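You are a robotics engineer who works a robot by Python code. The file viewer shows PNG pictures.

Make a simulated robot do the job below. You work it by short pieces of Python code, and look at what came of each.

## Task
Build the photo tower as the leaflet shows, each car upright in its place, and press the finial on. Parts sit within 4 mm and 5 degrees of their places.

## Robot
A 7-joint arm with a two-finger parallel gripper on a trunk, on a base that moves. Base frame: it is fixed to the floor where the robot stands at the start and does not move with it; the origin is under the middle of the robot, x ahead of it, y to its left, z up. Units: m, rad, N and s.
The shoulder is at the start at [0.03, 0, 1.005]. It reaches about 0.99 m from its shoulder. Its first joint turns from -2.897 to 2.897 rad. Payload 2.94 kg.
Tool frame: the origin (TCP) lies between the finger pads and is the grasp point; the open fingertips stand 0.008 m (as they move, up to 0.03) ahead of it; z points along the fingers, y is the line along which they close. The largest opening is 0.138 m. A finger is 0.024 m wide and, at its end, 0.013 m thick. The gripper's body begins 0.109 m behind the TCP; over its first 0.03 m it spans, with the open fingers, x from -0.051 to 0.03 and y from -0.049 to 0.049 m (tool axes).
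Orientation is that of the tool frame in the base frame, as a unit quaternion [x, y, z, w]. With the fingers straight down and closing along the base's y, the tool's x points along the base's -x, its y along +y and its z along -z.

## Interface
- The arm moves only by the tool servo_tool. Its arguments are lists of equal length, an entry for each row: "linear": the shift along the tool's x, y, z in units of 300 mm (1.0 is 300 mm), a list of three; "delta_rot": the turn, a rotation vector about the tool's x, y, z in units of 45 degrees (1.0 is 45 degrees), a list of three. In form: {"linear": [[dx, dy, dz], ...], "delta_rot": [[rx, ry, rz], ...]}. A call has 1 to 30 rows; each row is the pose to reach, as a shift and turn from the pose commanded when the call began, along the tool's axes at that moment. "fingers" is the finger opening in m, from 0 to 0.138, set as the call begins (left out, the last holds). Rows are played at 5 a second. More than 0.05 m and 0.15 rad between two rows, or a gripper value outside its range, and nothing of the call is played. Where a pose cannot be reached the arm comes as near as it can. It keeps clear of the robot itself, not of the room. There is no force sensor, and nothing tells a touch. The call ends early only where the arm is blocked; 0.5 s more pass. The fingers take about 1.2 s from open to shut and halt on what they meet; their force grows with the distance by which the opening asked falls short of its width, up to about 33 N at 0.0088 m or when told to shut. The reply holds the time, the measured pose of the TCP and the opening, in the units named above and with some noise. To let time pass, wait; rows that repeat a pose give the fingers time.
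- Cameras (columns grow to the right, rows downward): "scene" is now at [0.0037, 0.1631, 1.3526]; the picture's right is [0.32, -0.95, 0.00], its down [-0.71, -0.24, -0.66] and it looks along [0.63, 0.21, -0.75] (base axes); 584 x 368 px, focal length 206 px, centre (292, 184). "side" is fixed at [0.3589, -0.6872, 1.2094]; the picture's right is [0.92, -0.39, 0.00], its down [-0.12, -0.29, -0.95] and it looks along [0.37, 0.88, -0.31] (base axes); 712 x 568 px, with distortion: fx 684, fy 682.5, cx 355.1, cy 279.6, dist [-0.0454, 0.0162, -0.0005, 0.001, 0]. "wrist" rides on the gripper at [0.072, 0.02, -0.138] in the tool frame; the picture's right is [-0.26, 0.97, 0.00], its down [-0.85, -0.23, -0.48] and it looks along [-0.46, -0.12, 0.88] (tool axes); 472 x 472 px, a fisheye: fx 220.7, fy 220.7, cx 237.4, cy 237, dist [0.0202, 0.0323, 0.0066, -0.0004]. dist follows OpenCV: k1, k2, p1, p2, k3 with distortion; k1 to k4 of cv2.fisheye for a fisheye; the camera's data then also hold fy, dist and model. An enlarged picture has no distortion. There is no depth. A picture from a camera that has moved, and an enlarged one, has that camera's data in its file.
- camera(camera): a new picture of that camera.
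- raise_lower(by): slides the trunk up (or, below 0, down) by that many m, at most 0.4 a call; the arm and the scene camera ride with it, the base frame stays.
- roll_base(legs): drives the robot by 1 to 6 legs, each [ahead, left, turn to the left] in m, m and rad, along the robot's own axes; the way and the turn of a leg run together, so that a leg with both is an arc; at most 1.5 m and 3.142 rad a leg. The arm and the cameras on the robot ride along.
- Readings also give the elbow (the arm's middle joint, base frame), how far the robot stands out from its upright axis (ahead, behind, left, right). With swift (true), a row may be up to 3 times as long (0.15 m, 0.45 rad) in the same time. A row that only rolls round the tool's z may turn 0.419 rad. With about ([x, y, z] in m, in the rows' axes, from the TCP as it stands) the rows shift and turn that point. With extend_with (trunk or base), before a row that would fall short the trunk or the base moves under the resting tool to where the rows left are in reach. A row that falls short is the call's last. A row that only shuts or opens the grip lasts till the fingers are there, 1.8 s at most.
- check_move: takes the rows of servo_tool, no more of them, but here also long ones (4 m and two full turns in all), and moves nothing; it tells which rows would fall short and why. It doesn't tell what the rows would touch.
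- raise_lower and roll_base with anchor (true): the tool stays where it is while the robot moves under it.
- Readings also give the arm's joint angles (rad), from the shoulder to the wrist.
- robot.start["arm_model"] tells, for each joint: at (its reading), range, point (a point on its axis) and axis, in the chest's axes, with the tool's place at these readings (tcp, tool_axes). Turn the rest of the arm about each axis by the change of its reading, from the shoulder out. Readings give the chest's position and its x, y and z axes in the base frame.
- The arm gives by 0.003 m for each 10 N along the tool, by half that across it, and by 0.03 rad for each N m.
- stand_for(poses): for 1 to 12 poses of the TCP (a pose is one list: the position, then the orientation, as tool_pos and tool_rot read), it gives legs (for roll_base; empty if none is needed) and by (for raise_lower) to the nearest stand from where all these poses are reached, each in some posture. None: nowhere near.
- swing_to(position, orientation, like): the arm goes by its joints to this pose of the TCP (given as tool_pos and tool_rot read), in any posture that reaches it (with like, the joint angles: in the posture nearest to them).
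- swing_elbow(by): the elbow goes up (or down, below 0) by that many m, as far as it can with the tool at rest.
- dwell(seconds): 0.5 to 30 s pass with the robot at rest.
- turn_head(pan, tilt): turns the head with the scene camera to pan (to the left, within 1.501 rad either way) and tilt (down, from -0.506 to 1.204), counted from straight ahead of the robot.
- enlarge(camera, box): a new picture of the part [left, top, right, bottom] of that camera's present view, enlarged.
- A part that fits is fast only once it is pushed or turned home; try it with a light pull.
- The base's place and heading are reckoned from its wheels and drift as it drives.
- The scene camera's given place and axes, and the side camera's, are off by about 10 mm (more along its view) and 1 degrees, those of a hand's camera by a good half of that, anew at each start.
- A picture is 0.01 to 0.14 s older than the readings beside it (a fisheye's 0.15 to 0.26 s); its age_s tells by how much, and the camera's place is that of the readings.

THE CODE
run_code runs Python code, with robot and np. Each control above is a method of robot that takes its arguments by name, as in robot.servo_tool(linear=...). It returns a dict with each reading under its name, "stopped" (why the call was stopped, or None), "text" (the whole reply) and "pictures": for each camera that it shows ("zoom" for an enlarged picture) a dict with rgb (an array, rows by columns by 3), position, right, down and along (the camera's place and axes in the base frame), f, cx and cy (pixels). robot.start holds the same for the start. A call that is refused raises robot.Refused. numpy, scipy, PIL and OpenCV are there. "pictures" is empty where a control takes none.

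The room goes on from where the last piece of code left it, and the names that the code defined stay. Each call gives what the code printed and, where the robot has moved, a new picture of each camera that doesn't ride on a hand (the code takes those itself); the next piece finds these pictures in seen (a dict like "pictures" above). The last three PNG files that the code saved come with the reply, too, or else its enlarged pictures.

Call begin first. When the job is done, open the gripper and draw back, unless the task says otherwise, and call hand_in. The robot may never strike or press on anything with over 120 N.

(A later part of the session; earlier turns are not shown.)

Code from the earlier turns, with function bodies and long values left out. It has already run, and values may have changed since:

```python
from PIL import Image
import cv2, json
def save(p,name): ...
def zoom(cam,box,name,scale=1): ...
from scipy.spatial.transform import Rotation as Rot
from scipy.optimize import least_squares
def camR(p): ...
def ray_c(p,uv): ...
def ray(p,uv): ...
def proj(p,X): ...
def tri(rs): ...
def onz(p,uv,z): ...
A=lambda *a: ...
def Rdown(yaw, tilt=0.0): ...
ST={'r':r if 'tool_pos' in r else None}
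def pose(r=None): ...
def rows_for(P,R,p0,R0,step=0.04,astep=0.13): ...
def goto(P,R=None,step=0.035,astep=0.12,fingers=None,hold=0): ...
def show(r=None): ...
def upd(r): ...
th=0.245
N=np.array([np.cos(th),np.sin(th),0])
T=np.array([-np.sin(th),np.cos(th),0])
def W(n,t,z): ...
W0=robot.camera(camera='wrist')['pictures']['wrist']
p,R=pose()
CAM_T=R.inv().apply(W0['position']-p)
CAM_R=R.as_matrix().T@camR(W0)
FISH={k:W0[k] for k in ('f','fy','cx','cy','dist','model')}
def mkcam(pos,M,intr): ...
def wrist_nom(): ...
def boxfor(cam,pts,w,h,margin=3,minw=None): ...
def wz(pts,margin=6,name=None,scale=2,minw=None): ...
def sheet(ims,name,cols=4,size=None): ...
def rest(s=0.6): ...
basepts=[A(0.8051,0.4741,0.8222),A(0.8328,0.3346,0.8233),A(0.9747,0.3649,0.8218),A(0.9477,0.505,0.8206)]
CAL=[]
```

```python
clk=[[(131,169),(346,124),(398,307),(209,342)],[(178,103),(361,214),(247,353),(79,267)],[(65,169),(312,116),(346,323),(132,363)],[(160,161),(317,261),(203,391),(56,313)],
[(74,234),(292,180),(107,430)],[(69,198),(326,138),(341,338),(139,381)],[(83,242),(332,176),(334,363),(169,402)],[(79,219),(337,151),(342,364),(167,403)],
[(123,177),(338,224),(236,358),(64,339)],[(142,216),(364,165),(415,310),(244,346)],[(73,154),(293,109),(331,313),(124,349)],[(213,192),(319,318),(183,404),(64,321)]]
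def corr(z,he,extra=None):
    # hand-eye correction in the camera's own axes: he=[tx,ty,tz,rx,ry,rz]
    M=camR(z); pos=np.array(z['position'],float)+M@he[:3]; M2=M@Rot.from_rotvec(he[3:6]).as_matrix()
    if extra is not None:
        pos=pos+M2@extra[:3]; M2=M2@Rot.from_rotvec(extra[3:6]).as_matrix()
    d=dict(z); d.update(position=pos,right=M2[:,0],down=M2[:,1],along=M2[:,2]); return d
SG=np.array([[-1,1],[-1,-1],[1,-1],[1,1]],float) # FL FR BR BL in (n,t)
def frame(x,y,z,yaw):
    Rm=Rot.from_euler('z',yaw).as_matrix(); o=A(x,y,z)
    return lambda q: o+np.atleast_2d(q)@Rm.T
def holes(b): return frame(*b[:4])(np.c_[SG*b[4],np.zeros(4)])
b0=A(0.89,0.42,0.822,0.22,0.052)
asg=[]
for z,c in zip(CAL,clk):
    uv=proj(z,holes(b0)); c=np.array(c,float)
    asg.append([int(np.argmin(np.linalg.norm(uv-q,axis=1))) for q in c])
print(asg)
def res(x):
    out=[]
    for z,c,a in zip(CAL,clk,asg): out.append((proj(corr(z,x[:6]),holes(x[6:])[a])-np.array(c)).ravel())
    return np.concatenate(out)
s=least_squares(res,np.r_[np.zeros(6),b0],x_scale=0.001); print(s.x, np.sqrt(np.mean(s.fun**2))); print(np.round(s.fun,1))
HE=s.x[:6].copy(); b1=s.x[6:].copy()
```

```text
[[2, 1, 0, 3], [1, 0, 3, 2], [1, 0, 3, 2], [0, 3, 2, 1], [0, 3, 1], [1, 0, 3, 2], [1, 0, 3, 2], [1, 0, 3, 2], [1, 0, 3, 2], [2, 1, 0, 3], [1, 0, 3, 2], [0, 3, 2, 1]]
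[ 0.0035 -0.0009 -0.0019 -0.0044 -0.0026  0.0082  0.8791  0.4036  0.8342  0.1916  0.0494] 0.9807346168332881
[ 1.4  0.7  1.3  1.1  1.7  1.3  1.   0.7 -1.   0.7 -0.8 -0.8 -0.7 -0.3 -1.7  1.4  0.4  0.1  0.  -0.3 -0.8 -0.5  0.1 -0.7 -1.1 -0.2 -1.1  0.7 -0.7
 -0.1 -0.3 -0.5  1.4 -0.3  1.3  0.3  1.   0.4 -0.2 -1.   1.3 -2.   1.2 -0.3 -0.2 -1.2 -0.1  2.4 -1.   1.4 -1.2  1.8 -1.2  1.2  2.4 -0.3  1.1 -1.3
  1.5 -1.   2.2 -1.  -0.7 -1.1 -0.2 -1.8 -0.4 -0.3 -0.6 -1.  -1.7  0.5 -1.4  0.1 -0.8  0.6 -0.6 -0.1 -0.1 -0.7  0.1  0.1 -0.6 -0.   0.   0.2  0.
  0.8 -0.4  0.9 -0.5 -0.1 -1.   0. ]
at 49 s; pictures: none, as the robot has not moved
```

```python
from scipy.ndimage import map_coordinates, gaussian_filter
def prep(z,sig=0.8):
    if '_f' not in z: z['_f']=gaussian_filter(z['rgb'].astype(np.float32),(sig,sig,0))
    return z['_f']
def find_edges(z,cam,segs,w=4,K=8,thr=3.0,pol=None,trim=0.12,prior=None):
    """returns list of (seg index, pixel) for the strongest edge near each projected segment. pol: sign of brightness change along the left normal"""
    im=prep(z); H,Wd=im.shape[:2]; out=[]
    for i,(a,b) in enumerate(segs):
        ua,ub=proj(cam,np.array([a,b])); L=np.linalg.norm(ub-ua)
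        if L<4: continue
        d=(ub-ua)/L; nrm=np.array([-d[1],d[0]]); ss=np.arange(-w-1,w+1.01,0.25)
        k=K if K>0 else int(np.clip(L/6,3,30))
        for f in np.linspace(trim,1-trim,k):
            c=ua+(ub-ua)*f
            pts=c[None,None]+ss[None,:,None]*nrm+np.array([-1.5,0,1.5])[:,None,None]*d
            if pts[...,0].min()<1 or pts[...,1].min()<1 or pts[...,0].max()>Wd-2 or pts[...,1].max()>H-2: continue
            pr=np.stack([map_coordinates(im[...,ch],[pts[...,1]-PIXO,pts[...,0]-PIXO],order=1).mean(0) for ch in range(3)],1)
            g=(pr[4:]-pr[:-4]); sg=ss[2:-2]
            pp=None if pol is None else pol[i]
            m=np.linalg.norm(g,axis=1) if not pp else np.clip(pp*g.sum(1)/np.sqrt(3),0,None)
            mm=m if prior is None else m*np.exp(-0.5*(sg/prior)**2)
            j=int(np.argmax(mm))
            while 0<j<len(m)-1 and (m[j+1]>m[j] or m[j-1]>m[j]): j+= 1 if m[j+1]>m[j-1] else -1
            if j<2 or j>len(m)-3 or m[j]<thr: continue
            lo=j; hi=j
            while lo>0 and m[lo-1]>0.6*m[j] and m[lo-1]<=m[lo]+1e-6: lo-=1
            while hi<len(m)-1 and m[hi+1]>0.6*m[j] and m[hi+1]<=m[hi]+1e-6: hi+=1
            ww=m[lo:hi+1]-0.6*m[j]; s0=(sg[lo:hi+1]*ww).sum()/ww.sum()
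            out.append((i,c+s0*nrm))
    return out
PIXO=0.5
def edge_res(cam,segs,E):
    if not E: return np.zeros(0)
    S=np.array(segs); ua=proj(cam,S[:,0]); ub=proj(cam,S[:,1]); idx=np.array([e[0] for e in E]); q=np.array([e[1] for e in E])
    d=ub-ua; d/=np.linalg.norm(d,axis=1)[:,None]+1e-12
    return (q[:,0]-ua[idx,0])*(-d[idx,1])+(q[:,1]-ua[idx,1])*d[idx,0]
def sq(F,c,h,z=0):
    P=F(np.c_[np.array(c)+SG*h,np.full(4,z)]); return [(P[i],P[(i+1)%4]) for i in range(4)]
def base_segs(b,outline=True):
    F=frame(*b[:4]); s=[]
    for g in SG: s+=sq(F,g*b[4],b[5])
    if outline: s+=sq(F,[0,0],b[6])
    return s
def draw(z,cam,segs,E=None,scale=2,col=(0,255,0),gain=1.0):
    im=np.array(Image.fromarray(np.clip(255*(z['rgb']/255.)**(1/gain),0,255).astype(np.uint8)).resize((int(z['rgb'].shape[1]*scale),int(z['rgb'].shape[0]*scale)),Image.LANCZOS))
    for a,b in segs:
        u=(proj(cam,np.array([a,b]))+0.5-PIXO)*scale-0.5
        if np.abs(u).max()>1e5: continue
        cv2.line(im,tuple(int(v*16) for v in u[0]),tuple(int(v*16) for v in u[1]),col,1,cv2.LINE_AA,4)
    for i,q in (E or []): cv2.circle(im,tuple(int(((v+0.5-PIXO)*scale-0.5)*16) for v in q),24,(255,0,0),-1,cv2.LINE_AA,4)
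    return im
b=np.r_[b1,0.0088,0.0695]; he=HE.copy(); n=len(CAL); ex=np.zeros((n,6))
for it,w in enumerate((6,3,2)):
    Es=[find_edges(z,corr(z,he,ex[i]),base_segs(b),w=w) for i,z in enumerate(CAL)]
    def res(x):
        out=[]; S=base_segs(x[6:13]); e=x[13:].reshape(n,6)
        for i,z in enumerate(CAL): out.append(edge_res(corr(z,x[:6],e[i]),S,Es[i])/0.5)
        out.append((e/np.r_[[0.0002]*3,[0.0007]*3]).ravel())
        return np.concatenate(out)
    s=least_squares(res,np.r_[he,b,ex.ravel()],x_scale=0.001,loss='soft_l1'); he=s.x[:6]; b=s.x[6:13]; ex=s.x[13:].reshape(n,6)
    print(he*1000,b,np.median(np.abs(s.fun))*0.5)
print(ex*1000)
sheet([draw(CAL[i],corr(CAL[i],he,ex[i]),base_segs(b),Es[i]) for i in (0,7)],'a.png',2)
```

```text
[ 3.1968 -0.2358 -3.1432 -3.4229 -1.6784  7.1496] [0.8794 0.4038 0.8351 0.1941 0.0495 0.0094 0.0699] 0.11947550909235183
[ 3.1856 -0.2595 -3.1386 -3.4614 -1.6561  7.0628] [0.8794 0.4038 0.8351 0.1942 0.0495 0.0094 0.0699] 0.11637765218999441
[ 3.1911 -0.2531 -3.1414 -3.4425 -1.6679  7.068 ] [0.8794 0.4038 0.8351 0.1942 0.0495 0.0094 0.0699] 0.11602810524067975
[[ 0.1333  0.2328  0.2013 -0.1633  0.3946  0.136 ]
 [-0.2014 -0.0289 -0.8902 -0.0967 -0.8144 -1.1036]
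 [ 0.0068 -0.1157  0.2625  0.4696  0.1455 -0.2264]
 [-0.1388 -0.1409  0.3348  0.557  -0.0906  0.0034]
 [ 0.0918  0.2044 -0.2921 -0.3199  0.7333  1.5194]
 [ 0.1224 -0.0989 -0.8424 -0.3365  0.1171 -0.161 ]
 [-0.0288  0.9754 -0.0201 -0.4135 -0.735   0.0354]
 [ 0.604  -0.4761  0.5863  0.1297  1.356  -0.2773]
 [ 0.0009 -0.0115  0.0012  0.6159  0.1875 -0.2563]
 [-0.6147 -0.0191 -0.2054  0.1767 -0.4939 -1.1268]
 [ 0.0044 -0.0415  0.0639  0.1171 -0.2293  1.2204]
 [-0.0263  0.1118 -0.0059 -0.7049 -0.1657  1.5984]]
at 49 s; pictures: a.png
```

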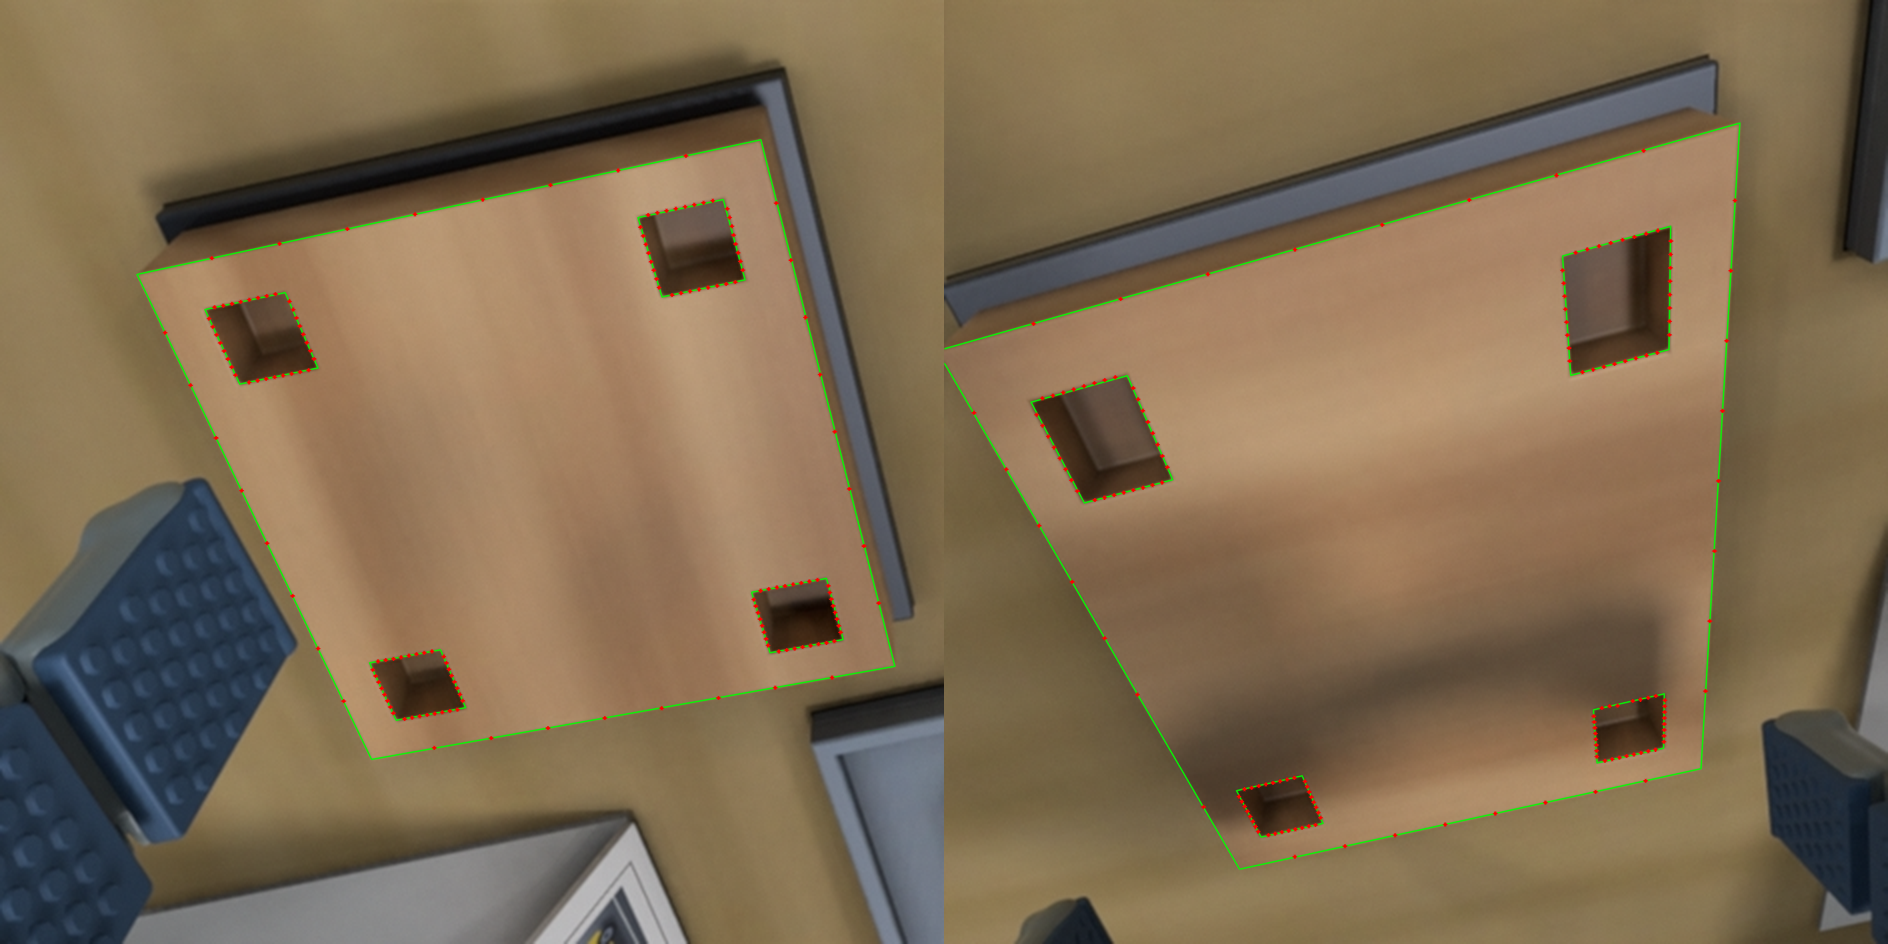

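```python
HE=he.copy(); BASE=b.copy()
def wfull():
    z=robot.camera(camera='wrist')['pictures']['wrist']; z['read']=ST['r'].copy(); z['read'].pop('pictures',None); z['cam']='wrist'; return z
def wbox(box,name=None,scale=2):
    z=robot.enlarge(camera='wrist',box=box)['pictures']['zoom']; z['read']=ST['r'].copy(); z['read'].pop('pictures',None); z['cam']='wrist'
    if name: Image.fromarray(z['rgb']).resize((int(472*scale),int(472*scale)),Image.LANCZOS).save(name)
    return z
goto(W(0.80,0.19,1.05),Rdown(th))
goto(W(0.56,0.19,1.15),Rdown(th)); rest(); show()
e1=wbox([70,0,400,300],'a.png')
goto(W(0.56,-0.25,1.10),Rdown(th)); rest(); show()
e2=wbox([90,20,400,330],'b.png')
goto(W(0.56,0.55,1.15),Rdown(th)); rest(); show()
e3=wbox([90,20,400,330],'c.png')
```

```text
t 53.7 pos [0.494  0.321  1.1492] q [-0.122, 0.993, -0.001, 0.0] w 0.1378 J [-0.023, -0.11, -0.056, 2.199, -0.009, 1.052, -0.014] base [0.1556, 0.2471, 0.263] chest z 1.2023
t 57.3 pos [ 0.6067 -0.1055  1.1025] q [-0.121, 0.993, 0.0, 0.0] w 0.1378 J [0.688, 0.59, -0.407, 1.443, 0.243, 1.155, -1.117] base [0.1556, 0.2471, 0.263] chest z 1.2023
t 62.9 pos [0.4095 0.6654 1.1498] q [-0.121, 0.993, -0.001, 0.0] w 0.1378 J [-0.529, 0.314, 0.351, 1.705, -0.117, 1.145, 0.929] base [0.1556, 0.2471, 0.263] chest z 1.2023
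at 63 s; pictures: scene, side, a.png, b.png, c.png
```

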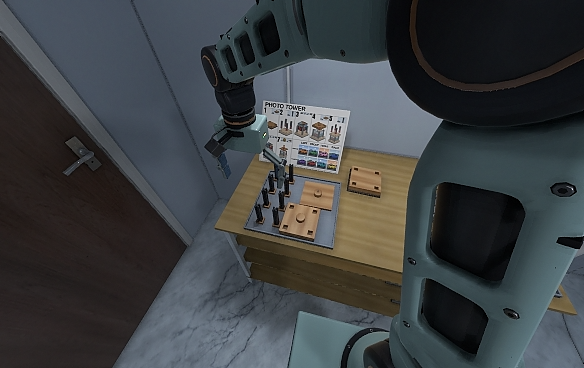

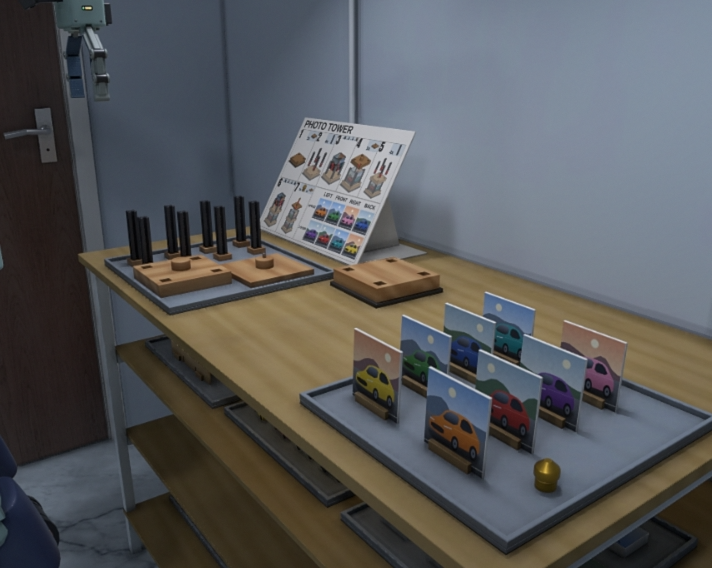

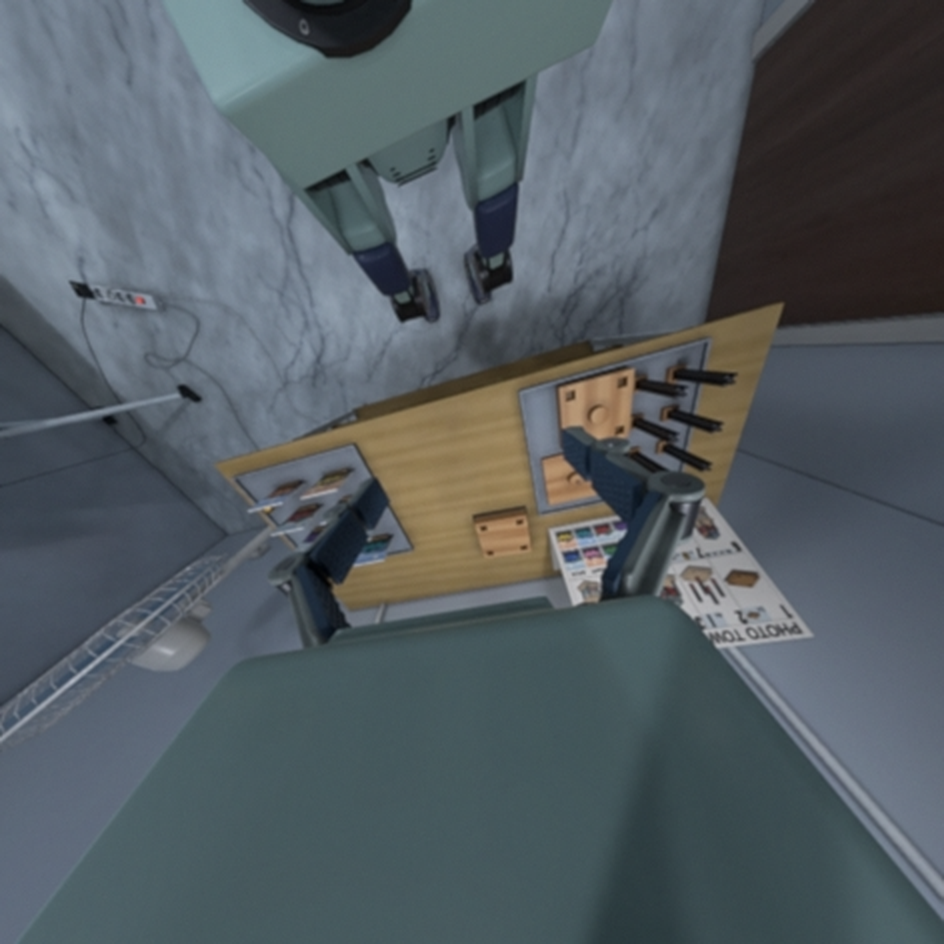

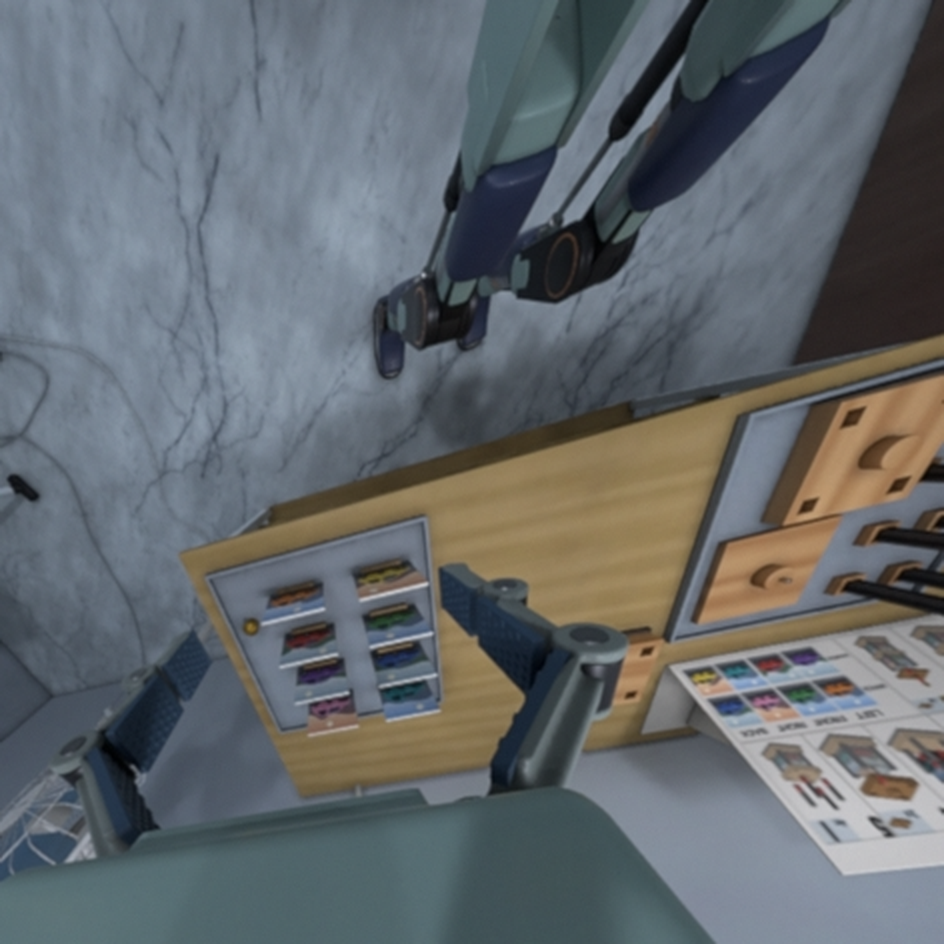

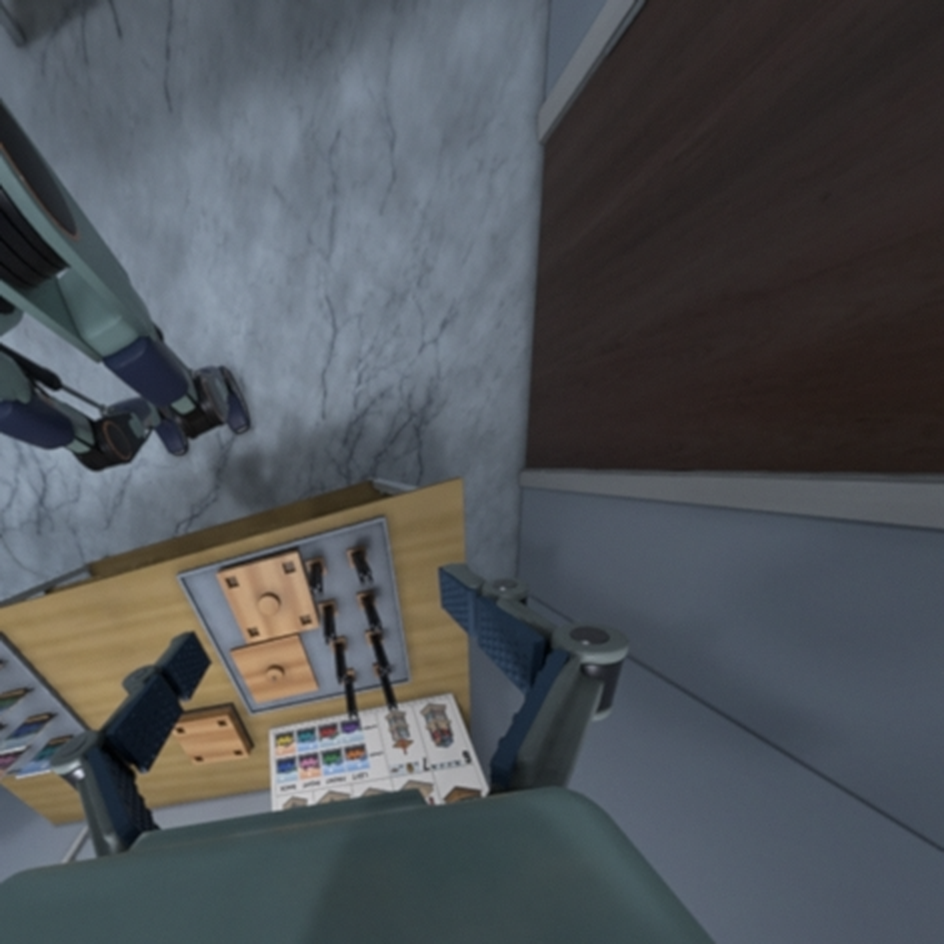

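```python
def TR(*obs,sc=2):
    return tri([ray(corr(z,HE),A(*uv)/sc) for z,uv in obs])
def nt(X): X=np.array(X); return np.round([X@N,X@T,X[2]],4)
for k,o in {'tableFR':[(e1,(216,465)),(e2,(180,552))],'tableFL':[(e1,(784,302)),(e3,(463,478))],'shelfL':[(e1,(589,341)),(e2,(630,401)),(e3,(370,479))],'shelfR':[(e1,(357,407)),(e2,(271,505)),(e3,(88,563))],'toeL':[(e2,(468,351)),(e3,(241,434))],'toeR':[(e2,(390,379)),(e3,(179,456))],'kneeR':[(e1,(412,318)),(e2,(440,345)),(e3,(108,467))]}.items():
    X,e=TR(*o); print(k,X,nt(X),e)
print('robot',nt(A(*ST['r']['chest position'])),'base',nt(BASE[:3]))
```

```text
tableFR [ 0.642  -0.3163  0.8029] [ 0.5462 -0.4626  0.8029] [2.91, 2.91]
tableFL [0.3556 0.8856 0.8012] [0.5598 0.7729 0.8012] [0.32, 0.32]
shelfL [0.3857 0.8507 0.1395] [0.5805 0.7317 0.1395] [6.62, 2.0, 6.94]
shelfR [ 0.6499 -0.2757  0.1365] [ 0.5636 -0.4251  0.1365] [3.79, 1.88, 2.51]
toeL [0.2225 0.3824 0.007 ] [0.3086 0.3171 0.007 ] [1.56, 1.56]
toeR [0.2863 0.1374 0.0141] [0.3111 0.0639 0.0141] [1.84, 1.84]
kneeR [0.3221 0.1446 0.4664] [0.3475 0.0622 0.4664] [2.26, 4.52, 2.58]
robot [0.2113 0.1981 1.2023] base [0.9511 0.1784 0.8351]
at 63 s; pictures: none, as the robot has not moved
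```

```python
goto(W(0.66,0.30,1.15),Rdown(th))
r=upd(robot.roll_base(legs=[[0.04,-0.01,0]])); print(r['text'])
print('robot',nt(A(*ST['r']['chest position'])))
goto(W(0.80,0.19,1.02),Rdown(th,0.25)); rest(); show()
def locate_base(z,b,w=(25,8,3,2),outline=True,free=(0,1,2,3)):
    b=b.copy(); cam=corr(z,HE); free=list(free)
    for ww in w:
        E=find_edges(z,cam,base_segs(b,outline),w=ww)
        def res(x):
            bb=b.copy(); bb[free]=x; return edge_res(cam,base_segs(bb,outline),E)
        s=least_squares(res,b[free],x_scale=0.001,loss='soft_l1',f_scale=max(0.3,ww/6)); b[free]=s.x
    return b,np.median(np.abs(s.fun)),E
z=wz(frame(*BASE[:4])(np.c_[SG*0.075,np.zeros(4)]),8)
bb,e,E=locate_base(z,BASE,w=(14,8,3,2)); print(bb,e)
Image.fromarray(draw(z,corr(z,HE),base_segs(bb),E)).save('a.png')
```

```text
t: 66.0
tool_pos: [0.6094, 0.4569, 1.1501]
tool_rot: [-0.121, 0.993, -0.002, -0.001]
gripper_width: 0.1378
joint angles: [-0.098, 0.202, 0.154, 1.838, -0.037, 1.105, 0.279]
elbow: [0.3236, 0.2929, 1.5524]
trunk travel left (down, up): [-0.423, 0.031]
robot x, y, heading: [0.2009, 0.2458, 0.255]
stands out: [0.503, 0.283, 0.283, 0.283]
chest position: [0.1985, 0.2448, 1.2028]
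chest axes: [[0.9668, 0.2556, -0.0002], [-0.2556, 0.9668, 0.0002], [0.0002, -0.0002, 1.0]]
head pan, tilt: [0.248, 0.852]
robot [0.252  0.1893 1.2028]
t 68.4 pos [0.7268 0.3788 1.0188] q [-0.122, 0.985, 0.015, 0.124] w 0.1378 J [0.073, 0.438, 0.075, 1.953, -0.07, 0.501, 0.061] base [0.2011, 0.2458, 0.255] chest z 1.2028
[0.8793 0.4037 0.836  0.1954 0.0495 0.0094 0.0699] 0.10743083764391237
at 68 s; pictures: scene, side, a.png
```

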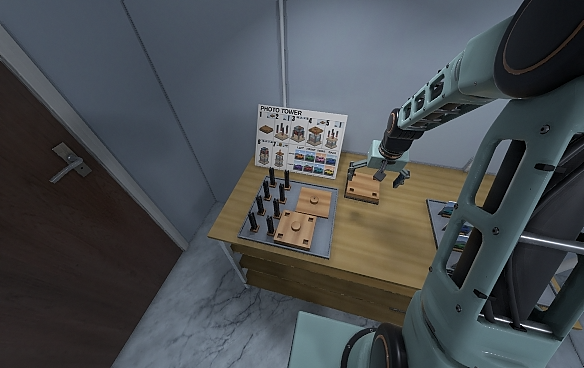

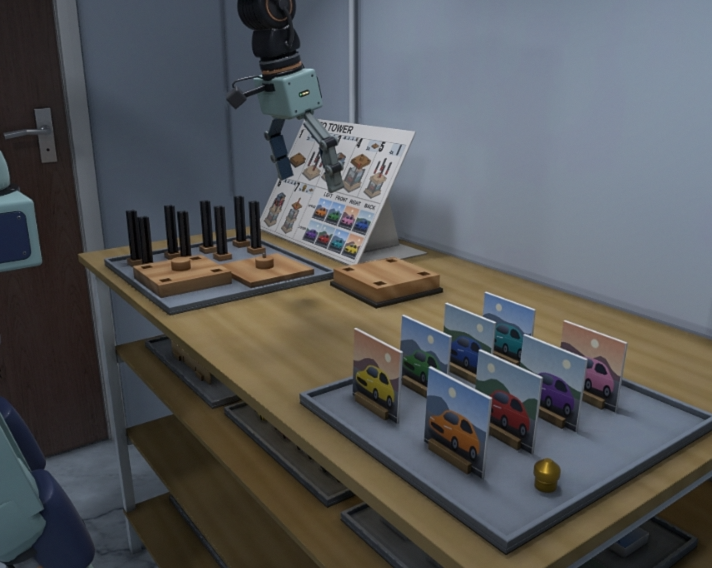

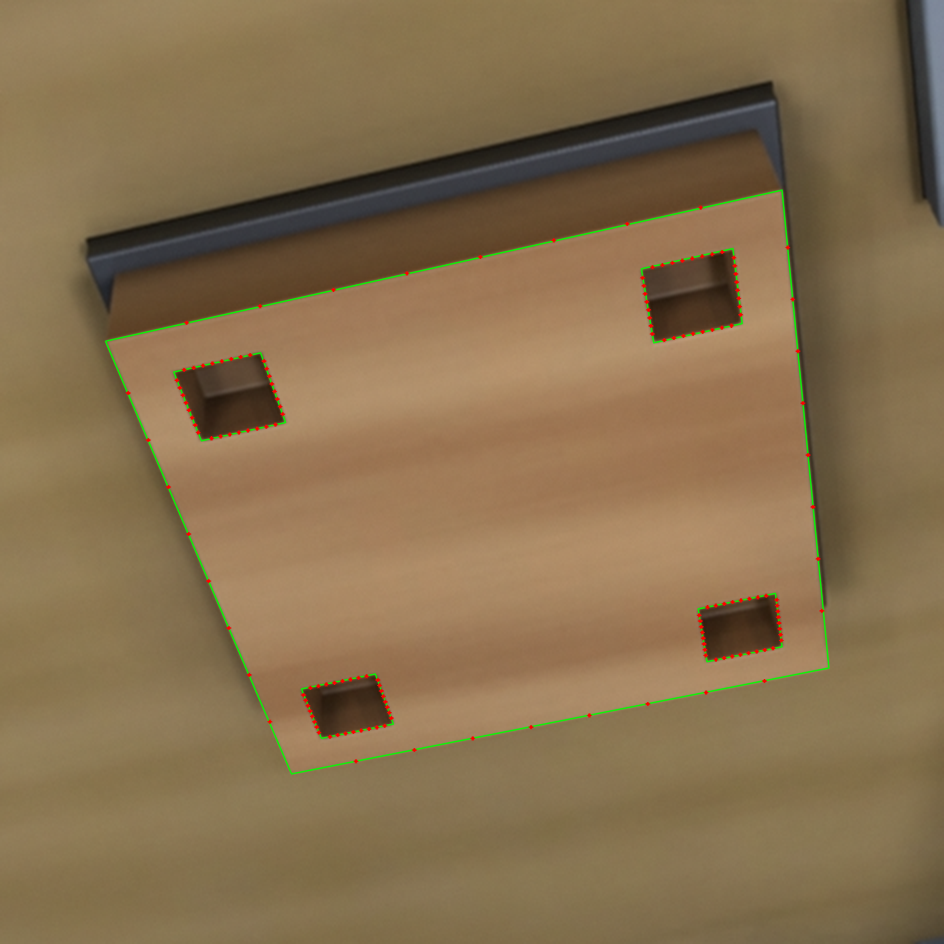

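```python
goto(W(0.70,0.53,1.0),Rdown(th)); rest(); show()
f=wfull(); Image.fromarray(f['rgb']).resize((944,944),Image.LANCZOS).save('a.png')
P1=wz([W(0.60,0.50,0.92),W(0.60,0.66,0.92),W(0.90,0.50,0.81),W(0.90,0.66,0.81)],6,'b.png')
P1b=wz([W(0.625,0.535,0.92)],6,'c.png')
```

```text
t 71.7 pos [0.5523 0.6835 1.0003] q [-0.12, 0.993, 0.001, 0.0] w 0.1378 J [-0.588, 0.658, 0.106, 1.604, -0.084, 0.883, 0.745] base [0.2011, 0.2458, 0.255] chest z 1.2028
at 72 s; pictures: scene, side, a.png, b.png, c.png
```

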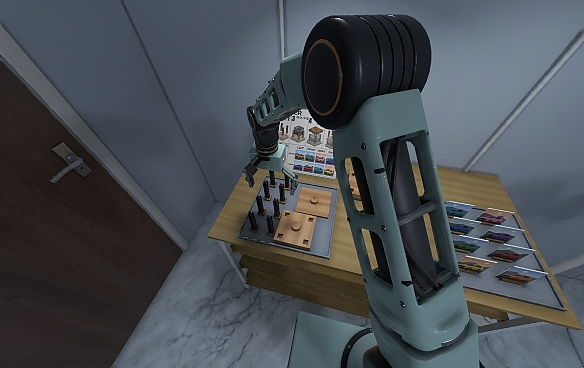

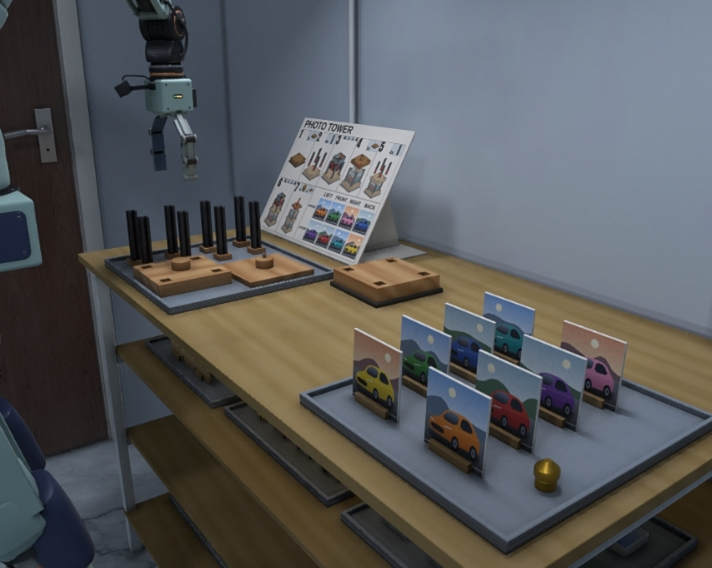

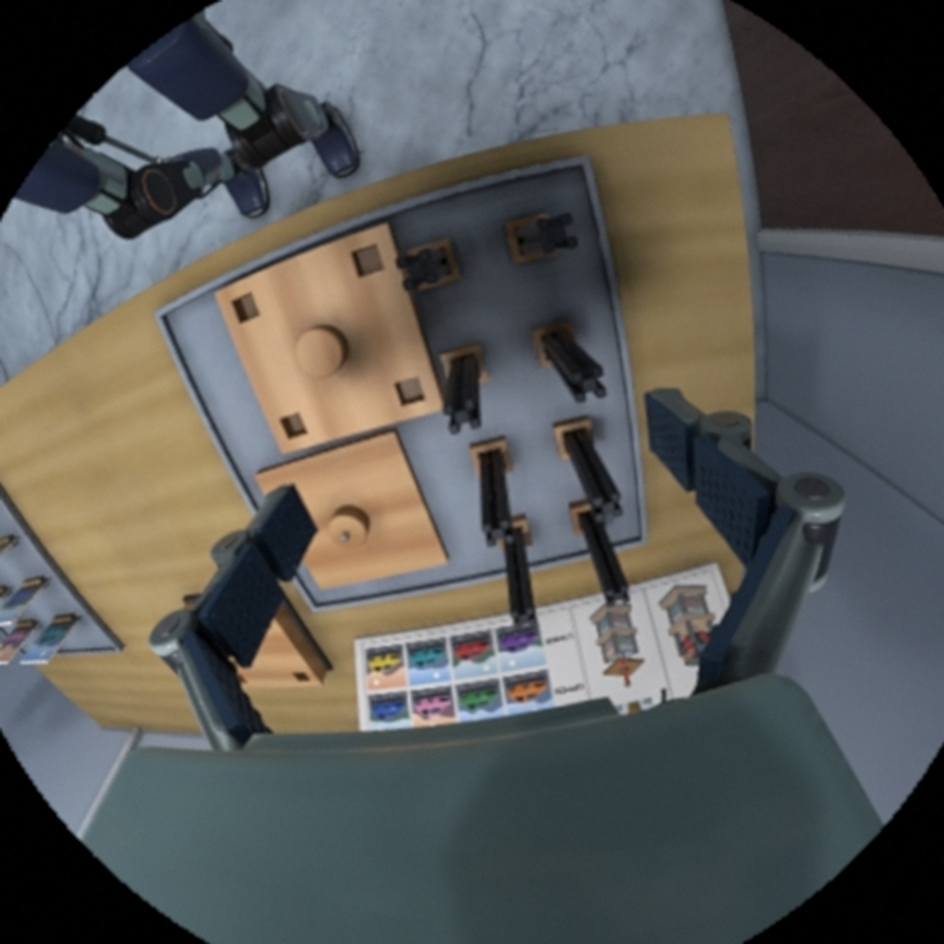

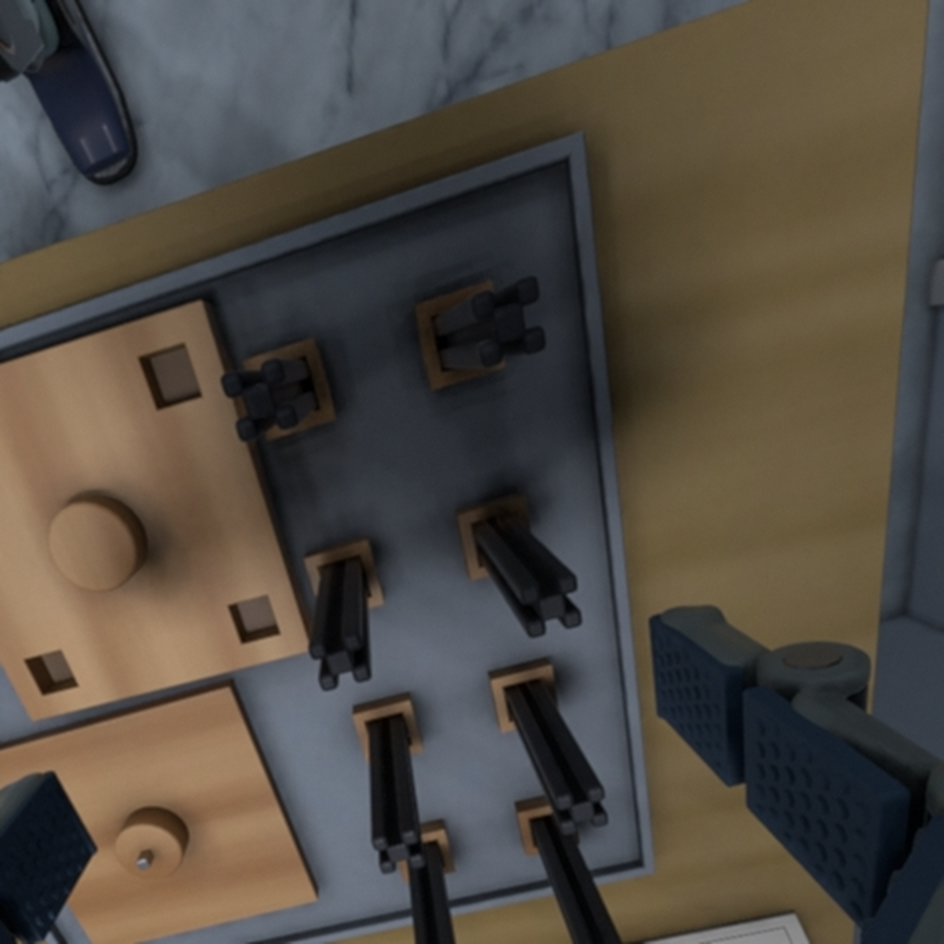

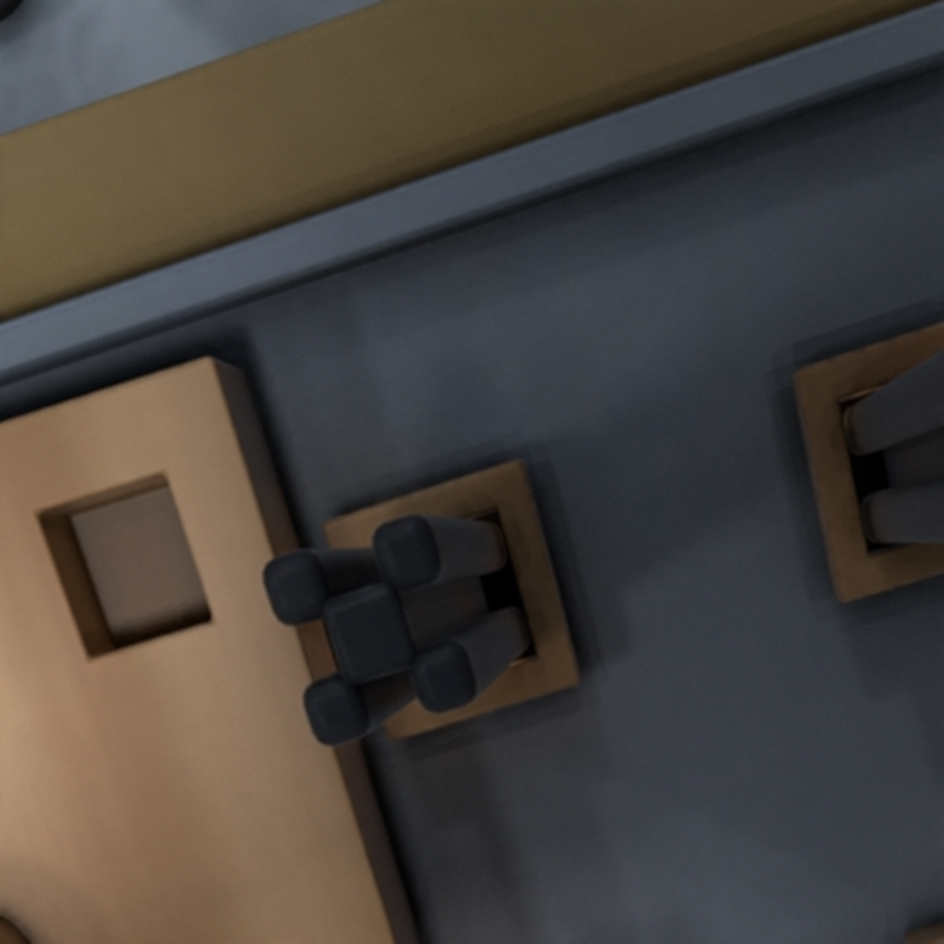

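```python
goto(W(0.82,0.50,1.0),Rdown(th,0.15)); rest(); show()
P2=wz([W(0.60,0.50,0.92),W(0.60,0.66,0.92),W(0.90,0.50,0.92),W(0.90,0.66,0.92)],6,'a.png')
P2m=wz([W(0.58,0.35,0.83),W(0.58,0.52,0.83),W(0.90,0.31,0.81),W(0.90,0.50,0.81)],6)
goto(W(0.74,0.40,1.03),Rdown(th,0.0)); rest(); show()
P3=wz([W(0.60,0.50,0.92),W(0.60,0.66,0.92),W(0.90,0.50,0.92),W(0.90,0.66,0.92),W(0.62,0.52,0.81)],6,'b.png')
P3m=wz([W(0.58,0.35,0.83),W(0.58,0.52,0.83),W(0.90,0.31,0.81),W(0.90,0.50,0.81)],6)
sheet([P2m,P3m],'c.png',2,size=944)
```

```text
t 73.5 pos [0.6753 0.6866 1.0004] q [-0.122, 0.99, 0.01, 0.075] w 0.1378 J [-0.517, 0.777, 0.047, 1.381, -0.148, 0.86, 0.649] base [0.2011, 0.2458, 0.255] chest z 1.2028
t 75.4 pos [0.6224 0.5655 1.0307] q [-0.124, 0.992, -0.002, 0.0] w 0.1378 J [-0.342, 0.527, 0.093, 1.726, -0.065, 0.892, 0.475] base [0.2011, 0.2458, 0.255] chest z 1.2028
at 75 s; pictures: scene, side, a.png, b.png, c.png
```

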